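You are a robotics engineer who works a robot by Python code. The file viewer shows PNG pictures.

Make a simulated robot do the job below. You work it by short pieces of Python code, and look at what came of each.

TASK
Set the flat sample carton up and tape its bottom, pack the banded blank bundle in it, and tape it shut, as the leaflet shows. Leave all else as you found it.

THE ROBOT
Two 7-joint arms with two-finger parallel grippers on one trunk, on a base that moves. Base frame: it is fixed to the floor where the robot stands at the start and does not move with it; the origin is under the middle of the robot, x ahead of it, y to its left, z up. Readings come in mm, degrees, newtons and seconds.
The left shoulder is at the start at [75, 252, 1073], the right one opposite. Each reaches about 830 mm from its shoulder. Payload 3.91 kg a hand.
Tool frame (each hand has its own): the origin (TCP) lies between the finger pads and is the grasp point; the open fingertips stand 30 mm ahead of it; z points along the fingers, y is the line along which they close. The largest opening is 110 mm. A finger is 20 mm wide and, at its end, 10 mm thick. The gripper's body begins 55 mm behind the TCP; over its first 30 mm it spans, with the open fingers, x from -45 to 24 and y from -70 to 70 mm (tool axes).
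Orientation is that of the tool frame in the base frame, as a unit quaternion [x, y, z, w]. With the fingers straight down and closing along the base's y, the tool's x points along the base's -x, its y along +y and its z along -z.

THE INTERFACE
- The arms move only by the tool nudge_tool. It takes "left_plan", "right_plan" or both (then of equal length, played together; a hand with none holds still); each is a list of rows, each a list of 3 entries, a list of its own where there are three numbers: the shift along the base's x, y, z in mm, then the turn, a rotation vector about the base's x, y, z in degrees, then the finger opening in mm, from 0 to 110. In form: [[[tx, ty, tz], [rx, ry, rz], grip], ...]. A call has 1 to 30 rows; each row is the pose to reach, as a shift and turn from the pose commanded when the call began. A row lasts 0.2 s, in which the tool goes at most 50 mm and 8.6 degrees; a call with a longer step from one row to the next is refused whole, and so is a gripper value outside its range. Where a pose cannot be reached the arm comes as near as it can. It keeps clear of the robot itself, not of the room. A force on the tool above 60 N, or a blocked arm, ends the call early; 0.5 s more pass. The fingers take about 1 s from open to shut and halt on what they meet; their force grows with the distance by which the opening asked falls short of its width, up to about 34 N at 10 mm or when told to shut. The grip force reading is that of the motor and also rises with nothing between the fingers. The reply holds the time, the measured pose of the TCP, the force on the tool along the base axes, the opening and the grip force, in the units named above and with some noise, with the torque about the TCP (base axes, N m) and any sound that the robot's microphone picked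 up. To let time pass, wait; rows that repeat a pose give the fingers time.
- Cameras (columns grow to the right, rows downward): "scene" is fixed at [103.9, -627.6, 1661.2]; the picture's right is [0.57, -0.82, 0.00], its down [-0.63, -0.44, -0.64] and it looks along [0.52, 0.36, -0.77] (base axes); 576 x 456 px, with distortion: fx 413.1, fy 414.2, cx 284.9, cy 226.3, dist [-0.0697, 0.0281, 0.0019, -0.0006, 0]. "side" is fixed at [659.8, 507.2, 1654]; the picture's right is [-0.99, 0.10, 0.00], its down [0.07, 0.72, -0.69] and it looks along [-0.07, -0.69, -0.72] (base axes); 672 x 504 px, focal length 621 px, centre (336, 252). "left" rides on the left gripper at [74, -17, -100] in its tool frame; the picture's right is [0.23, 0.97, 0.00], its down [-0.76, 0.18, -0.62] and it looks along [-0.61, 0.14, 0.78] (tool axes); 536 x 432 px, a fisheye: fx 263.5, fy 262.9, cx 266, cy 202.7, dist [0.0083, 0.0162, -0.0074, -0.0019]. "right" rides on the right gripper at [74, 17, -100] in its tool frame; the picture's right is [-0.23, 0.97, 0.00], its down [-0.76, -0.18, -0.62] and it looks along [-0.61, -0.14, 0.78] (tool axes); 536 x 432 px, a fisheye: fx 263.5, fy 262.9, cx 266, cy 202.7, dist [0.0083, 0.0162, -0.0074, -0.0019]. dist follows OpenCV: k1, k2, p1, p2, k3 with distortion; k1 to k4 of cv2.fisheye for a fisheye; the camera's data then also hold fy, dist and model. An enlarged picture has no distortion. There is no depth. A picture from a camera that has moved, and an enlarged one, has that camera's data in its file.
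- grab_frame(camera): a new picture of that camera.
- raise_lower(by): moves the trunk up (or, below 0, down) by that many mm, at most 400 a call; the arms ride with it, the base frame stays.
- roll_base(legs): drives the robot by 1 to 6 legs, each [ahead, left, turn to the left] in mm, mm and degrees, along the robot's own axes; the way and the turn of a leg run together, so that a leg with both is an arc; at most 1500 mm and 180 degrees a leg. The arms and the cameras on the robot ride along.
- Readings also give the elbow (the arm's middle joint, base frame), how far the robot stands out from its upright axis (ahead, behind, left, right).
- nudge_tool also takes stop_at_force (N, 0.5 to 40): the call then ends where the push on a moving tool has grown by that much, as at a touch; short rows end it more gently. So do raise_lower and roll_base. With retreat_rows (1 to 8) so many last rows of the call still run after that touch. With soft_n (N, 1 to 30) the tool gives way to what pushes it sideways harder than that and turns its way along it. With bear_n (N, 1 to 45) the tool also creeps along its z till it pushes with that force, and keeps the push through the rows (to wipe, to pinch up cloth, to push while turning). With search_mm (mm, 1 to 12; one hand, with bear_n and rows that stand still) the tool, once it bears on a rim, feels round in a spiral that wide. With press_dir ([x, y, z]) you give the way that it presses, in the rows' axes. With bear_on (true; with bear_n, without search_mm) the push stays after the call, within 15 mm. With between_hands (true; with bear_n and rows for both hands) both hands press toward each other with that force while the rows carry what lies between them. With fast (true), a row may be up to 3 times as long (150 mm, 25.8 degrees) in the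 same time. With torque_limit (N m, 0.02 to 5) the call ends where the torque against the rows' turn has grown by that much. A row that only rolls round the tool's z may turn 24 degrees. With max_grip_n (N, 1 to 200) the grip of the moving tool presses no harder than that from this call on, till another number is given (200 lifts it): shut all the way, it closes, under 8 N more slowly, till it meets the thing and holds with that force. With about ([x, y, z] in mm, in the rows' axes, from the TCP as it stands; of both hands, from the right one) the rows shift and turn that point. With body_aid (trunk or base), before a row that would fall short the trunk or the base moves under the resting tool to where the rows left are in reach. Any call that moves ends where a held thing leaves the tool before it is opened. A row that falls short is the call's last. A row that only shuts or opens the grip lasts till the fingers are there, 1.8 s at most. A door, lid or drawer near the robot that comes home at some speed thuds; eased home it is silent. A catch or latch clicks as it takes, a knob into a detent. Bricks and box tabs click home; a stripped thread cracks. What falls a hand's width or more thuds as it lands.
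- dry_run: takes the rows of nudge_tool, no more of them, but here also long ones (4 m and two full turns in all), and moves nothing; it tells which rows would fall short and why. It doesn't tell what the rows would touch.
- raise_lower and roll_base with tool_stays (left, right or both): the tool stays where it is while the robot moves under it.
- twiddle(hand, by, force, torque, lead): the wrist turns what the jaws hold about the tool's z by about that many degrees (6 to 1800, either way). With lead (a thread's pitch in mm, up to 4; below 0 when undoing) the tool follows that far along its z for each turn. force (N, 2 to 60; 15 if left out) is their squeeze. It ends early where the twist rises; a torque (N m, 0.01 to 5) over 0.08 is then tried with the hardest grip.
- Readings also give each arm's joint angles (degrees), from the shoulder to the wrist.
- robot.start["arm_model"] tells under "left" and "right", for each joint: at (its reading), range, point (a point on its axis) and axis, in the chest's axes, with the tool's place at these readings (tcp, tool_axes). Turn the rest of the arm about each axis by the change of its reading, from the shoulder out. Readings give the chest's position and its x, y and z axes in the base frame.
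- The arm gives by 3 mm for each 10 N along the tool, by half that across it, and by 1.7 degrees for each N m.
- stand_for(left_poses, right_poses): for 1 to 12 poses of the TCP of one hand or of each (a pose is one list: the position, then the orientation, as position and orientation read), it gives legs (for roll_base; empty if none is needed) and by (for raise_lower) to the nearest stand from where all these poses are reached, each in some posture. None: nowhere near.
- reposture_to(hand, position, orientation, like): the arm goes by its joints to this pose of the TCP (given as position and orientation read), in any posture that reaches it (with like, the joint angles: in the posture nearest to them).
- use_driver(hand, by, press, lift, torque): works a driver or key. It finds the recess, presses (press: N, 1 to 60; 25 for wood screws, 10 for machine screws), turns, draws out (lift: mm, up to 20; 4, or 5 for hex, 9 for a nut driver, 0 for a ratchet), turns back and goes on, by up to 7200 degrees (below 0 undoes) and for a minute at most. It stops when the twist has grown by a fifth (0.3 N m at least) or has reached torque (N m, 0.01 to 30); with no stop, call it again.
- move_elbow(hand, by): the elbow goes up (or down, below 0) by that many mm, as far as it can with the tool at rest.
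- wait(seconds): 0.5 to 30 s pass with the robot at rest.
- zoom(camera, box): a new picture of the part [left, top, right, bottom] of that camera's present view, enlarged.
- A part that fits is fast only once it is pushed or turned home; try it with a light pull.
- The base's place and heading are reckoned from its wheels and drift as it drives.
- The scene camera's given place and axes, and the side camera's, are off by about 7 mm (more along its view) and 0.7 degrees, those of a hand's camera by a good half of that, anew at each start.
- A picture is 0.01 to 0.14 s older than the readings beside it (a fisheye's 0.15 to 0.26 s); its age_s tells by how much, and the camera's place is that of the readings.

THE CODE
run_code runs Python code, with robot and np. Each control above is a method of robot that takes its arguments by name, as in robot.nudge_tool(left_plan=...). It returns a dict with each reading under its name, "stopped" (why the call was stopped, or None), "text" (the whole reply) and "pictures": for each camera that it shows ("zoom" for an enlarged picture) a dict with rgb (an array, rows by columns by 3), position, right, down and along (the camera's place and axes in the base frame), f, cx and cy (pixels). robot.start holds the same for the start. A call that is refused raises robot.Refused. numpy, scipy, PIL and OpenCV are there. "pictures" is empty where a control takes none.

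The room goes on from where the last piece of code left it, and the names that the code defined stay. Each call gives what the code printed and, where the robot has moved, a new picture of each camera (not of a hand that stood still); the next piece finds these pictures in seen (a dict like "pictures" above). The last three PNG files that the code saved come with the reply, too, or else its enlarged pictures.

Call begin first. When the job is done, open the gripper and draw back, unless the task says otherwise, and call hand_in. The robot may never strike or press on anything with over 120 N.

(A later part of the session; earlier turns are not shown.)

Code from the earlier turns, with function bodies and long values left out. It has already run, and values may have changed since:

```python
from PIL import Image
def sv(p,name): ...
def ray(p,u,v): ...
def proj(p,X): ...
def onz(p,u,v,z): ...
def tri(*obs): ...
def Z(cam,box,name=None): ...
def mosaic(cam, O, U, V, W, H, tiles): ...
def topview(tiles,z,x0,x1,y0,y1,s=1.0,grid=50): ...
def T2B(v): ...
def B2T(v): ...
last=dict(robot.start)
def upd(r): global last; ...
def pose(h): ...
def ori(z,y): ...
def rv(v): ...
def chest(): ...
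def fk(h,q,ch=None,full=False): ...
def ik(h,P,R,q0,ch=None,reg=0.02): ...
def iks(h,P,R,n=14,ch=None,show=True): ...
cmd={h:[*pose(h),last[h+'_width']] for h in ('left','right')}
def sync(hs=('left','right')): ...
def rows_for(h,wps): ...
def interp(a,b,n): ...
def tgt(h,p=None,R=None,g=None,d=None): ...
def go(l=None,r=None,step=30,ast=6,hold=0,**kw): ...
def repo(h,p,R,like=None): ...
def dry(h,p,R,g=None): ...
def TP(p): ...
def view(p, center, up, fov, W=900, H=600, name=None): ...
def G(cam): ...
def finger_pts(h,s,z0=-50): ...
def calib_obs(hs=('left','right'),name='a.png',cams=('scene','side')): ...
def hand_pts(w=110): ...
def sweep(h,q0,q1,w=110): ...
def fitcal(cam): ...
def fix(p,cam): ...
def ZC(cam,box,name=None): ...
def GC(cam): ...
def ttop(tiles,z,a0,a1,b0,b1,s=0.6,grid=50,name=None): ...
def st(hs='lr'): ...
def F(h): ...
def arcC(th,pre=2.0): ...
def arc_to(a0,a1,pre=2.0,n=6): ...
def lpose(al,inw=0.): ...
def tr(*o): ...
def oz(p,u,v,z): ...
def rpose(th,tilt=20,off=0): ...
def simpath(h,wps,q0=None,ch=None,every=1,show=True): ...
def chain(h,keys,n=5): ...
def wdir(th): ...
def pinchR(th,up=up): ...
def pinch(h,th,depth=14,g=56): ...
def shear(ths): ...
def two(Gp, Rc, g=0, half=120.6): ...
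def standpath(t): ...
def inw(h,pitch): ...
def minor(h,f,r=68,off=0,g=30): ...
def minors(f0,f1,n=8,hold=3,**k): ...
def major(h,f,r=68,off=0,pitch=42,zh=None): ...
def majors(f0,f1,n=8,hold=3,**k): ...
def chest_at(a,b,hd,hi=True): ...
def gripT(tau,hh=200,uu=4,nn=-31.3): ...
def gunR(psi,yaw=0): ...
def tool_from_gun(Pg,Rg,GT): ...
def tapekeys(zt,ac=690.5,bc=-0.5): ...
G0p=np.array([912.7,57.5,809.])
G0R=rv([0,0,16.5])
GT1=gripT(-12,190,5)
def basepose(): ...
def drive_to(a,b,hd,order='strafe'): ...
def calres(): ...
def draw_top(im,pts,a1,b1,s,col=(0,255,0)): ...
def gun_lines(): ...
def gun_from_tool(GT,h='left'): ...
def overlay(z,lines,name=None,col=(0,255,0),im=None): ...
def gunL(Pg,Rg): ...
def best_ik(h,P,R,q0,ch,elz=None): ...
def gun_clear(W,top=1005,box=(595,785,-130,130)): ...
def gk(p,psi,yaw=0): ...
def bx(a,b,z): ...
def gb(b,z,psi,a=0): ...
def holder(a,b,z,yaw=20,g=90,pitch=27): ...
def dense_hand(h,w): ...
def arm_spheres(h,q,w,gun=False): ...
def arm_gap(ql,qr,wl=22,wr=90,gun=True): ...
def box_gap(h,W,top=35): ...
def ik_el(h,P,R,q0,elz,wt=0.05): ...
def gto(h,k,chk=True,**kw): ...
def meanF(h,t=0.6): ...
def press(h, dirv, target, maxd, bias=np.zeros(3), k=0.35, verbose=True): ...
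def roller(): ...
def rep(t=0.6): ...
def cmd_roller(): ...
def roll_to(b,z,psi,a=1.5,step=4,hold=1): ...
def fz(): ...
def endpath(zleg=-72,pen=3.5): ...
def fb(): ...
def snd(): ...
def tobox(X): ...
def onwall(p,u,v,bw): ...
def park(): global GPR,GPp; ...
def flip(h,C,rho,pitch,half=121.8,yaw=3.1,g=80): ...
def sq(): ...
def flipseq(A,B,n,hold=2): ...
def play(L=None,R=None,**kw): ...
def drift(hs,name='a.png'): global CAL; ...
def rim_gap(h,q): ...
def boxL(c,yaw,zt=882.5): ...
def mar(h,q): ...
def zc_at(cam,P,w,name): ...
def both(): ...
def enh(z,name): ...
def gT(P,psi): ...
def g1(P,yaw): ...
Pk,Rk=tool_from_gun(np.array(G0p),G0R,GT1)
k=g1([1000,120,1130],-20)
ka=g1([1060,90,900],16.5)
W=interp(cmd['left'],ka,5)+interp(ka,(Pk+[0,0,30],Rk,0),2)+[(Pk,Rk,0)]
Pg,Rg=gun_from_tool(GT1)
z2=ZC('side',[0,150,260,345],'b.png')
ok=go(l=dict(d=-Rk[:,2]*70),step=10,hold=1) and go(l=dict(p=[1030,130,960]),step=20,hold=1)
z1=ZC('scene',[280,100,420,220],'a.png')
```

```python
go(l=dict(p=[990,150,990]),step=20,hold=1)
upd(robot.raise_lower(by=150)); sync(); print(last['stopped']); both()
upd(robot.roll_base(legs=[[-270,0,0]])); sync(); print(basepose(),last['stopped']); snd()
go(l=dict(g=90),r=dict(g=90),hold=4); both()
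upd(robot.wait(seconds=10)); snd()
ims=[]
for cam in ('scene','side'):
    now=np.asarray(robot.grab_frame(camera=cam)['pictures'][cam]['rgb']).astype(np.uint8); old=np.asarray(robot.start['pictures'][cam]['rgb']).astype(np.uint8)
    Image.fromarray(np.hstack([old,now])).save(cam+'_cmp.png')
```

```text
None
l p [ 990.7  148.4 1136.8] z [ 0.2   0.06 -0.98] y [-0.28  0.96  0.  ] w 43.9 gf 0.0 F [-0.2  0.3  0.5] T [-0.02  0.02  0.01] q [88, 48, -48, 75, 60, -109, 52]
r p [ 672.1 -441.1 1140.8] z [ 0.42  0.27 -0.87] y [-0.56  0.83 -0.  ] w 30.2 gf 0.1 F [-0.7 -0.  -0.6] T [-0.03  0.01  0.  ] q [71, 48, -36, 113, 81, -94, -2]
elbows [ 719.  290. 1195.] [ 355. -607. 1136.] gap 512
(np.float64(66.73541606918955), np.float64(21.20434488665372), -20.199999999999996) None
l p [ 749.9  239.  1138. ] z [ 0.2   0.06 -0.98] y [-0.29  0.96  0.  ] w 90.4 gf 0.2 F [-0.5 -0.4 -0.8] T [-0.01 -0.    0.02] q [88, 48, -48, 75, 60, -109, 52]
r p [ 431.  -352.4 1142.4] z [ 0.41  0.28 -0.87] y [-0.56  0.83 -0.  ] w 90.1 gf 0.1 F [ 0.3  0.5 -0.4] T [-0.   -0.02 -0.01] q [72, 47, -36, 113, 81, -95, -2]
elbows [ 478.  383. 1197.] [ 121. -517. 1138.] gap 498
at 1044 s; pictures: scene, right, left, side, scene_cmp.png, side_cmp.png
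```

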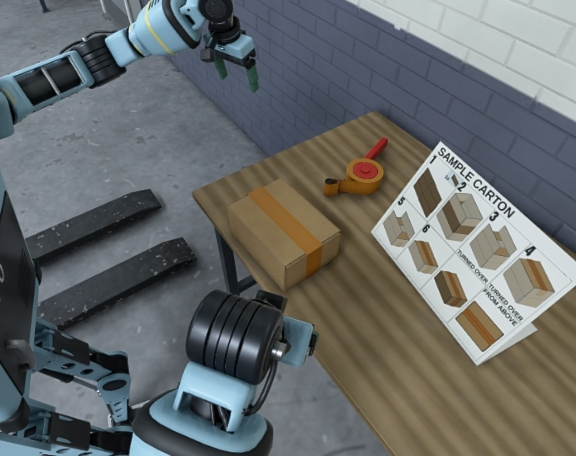

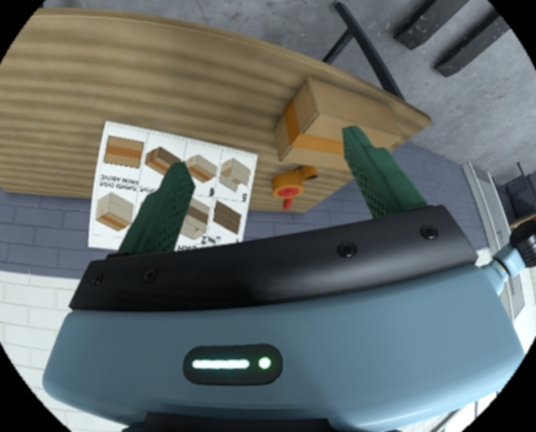

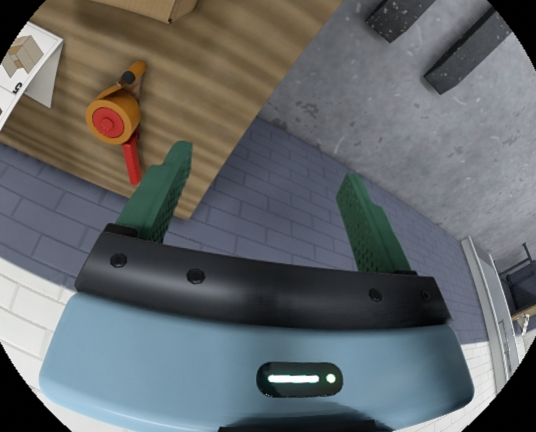

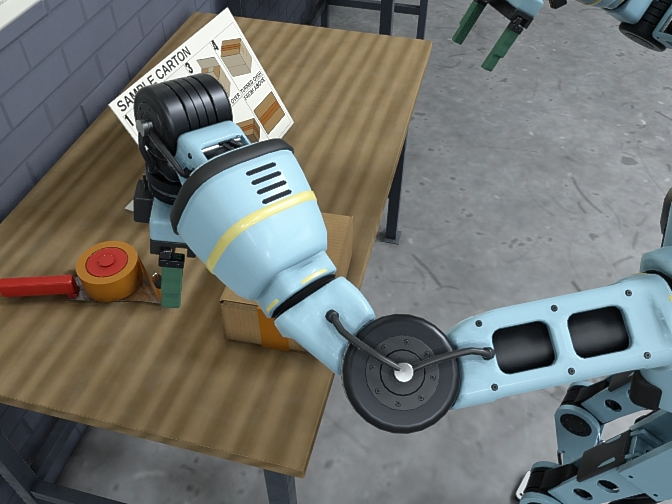

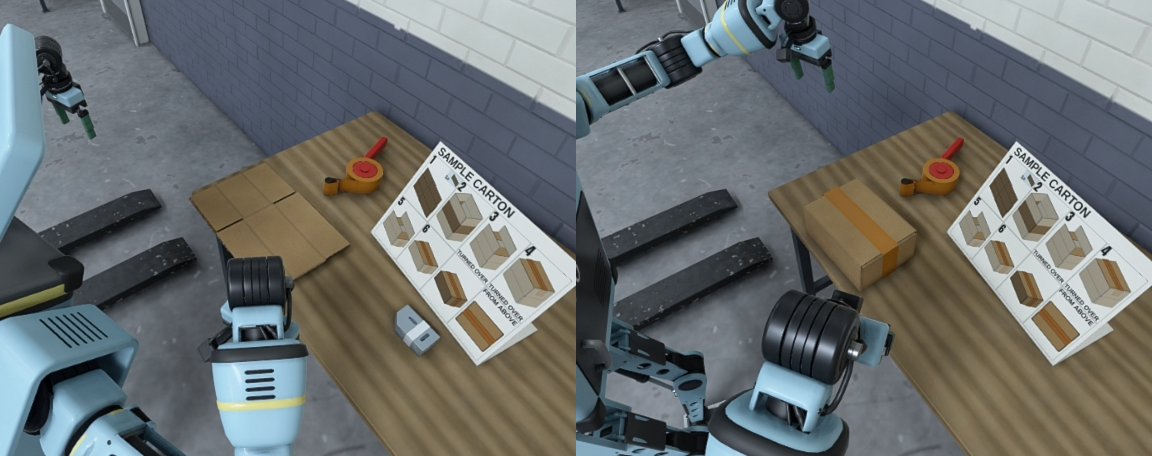

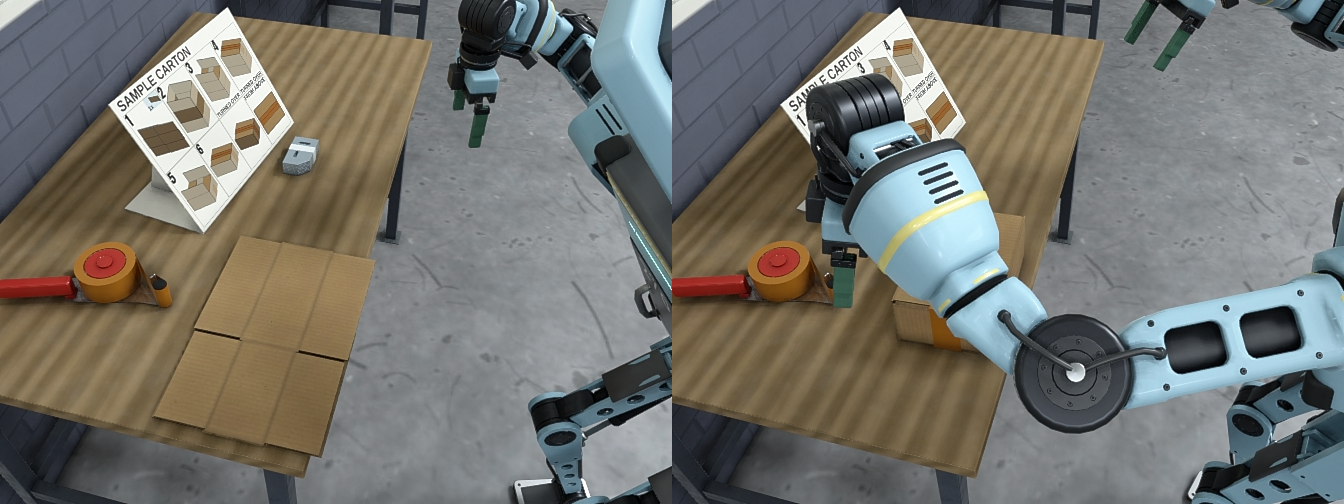

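```python
go(l=dict(p=[540,420,1120]),step=25,hold=2); st('l')
upd(robot.wait(seconds=5)); snd()
z2=ZC('side',[190,180,420,370],'b.png');z1=ZC('scene',[210,160,370,300],'a.png')
overlay(z1,boxL((693.5,-14),1.5,884),'c.png')
```

```text
l p [ 542.1  421.7 1119.1] z [ 0.2   0.06 -0.98] y [-0.28  0.96  0.  ] w 90.4 gf 0.1 F [0.8 0.1 0. ] T [-0.    0.03  0.01] q [71, 106, -53, 120, 91, -85, 54]
at 1052 s; pictures: scene, left, side, b.png, a.png, c.png
```

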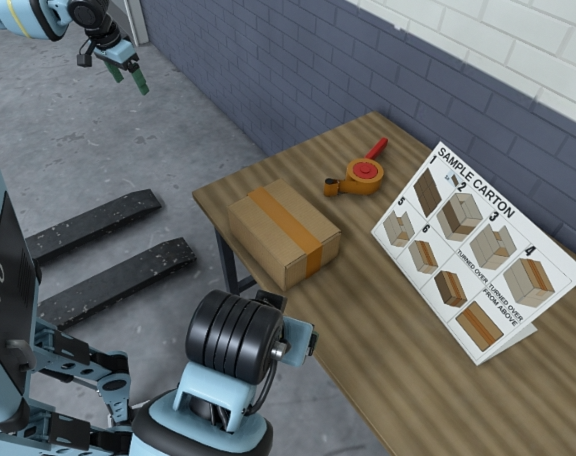

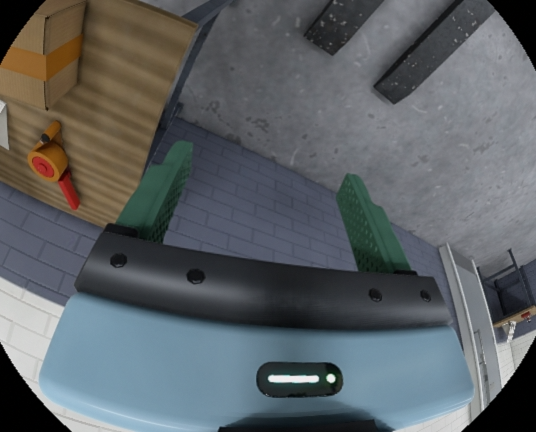

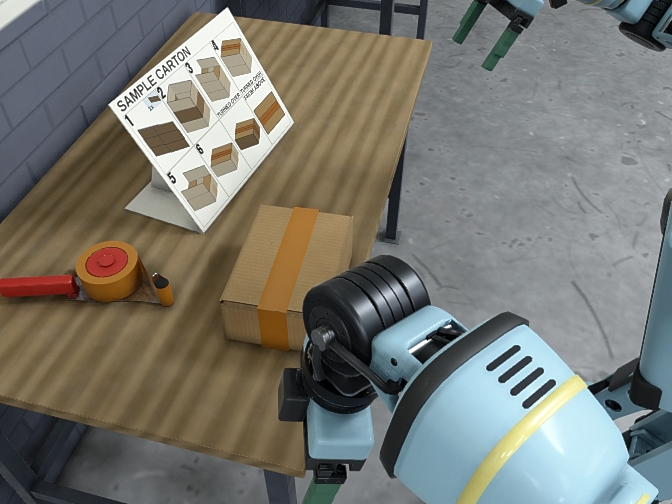

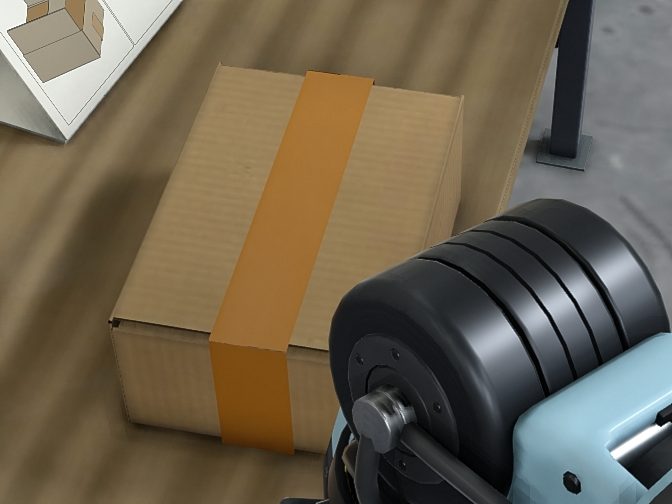

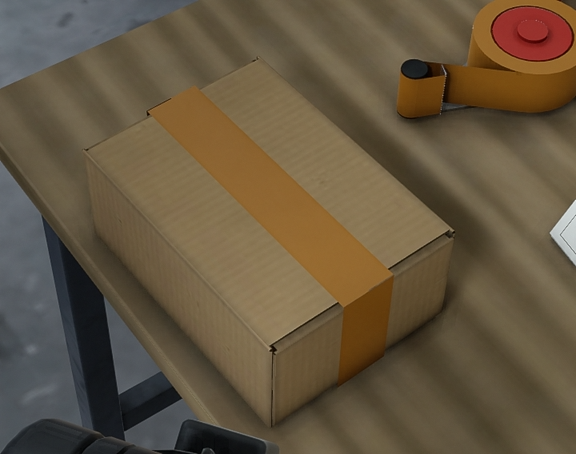

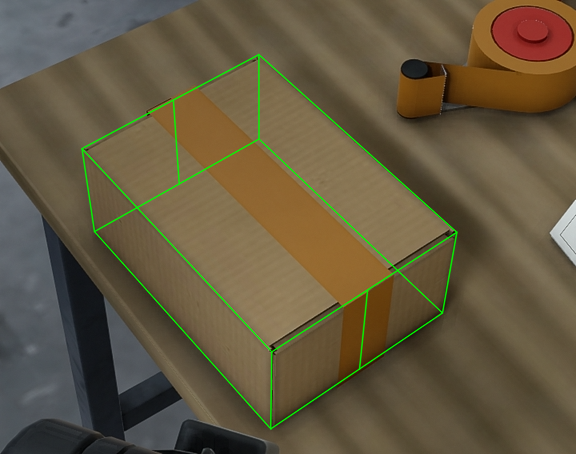

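Request:
hand_in()

```text
Handed in.
```

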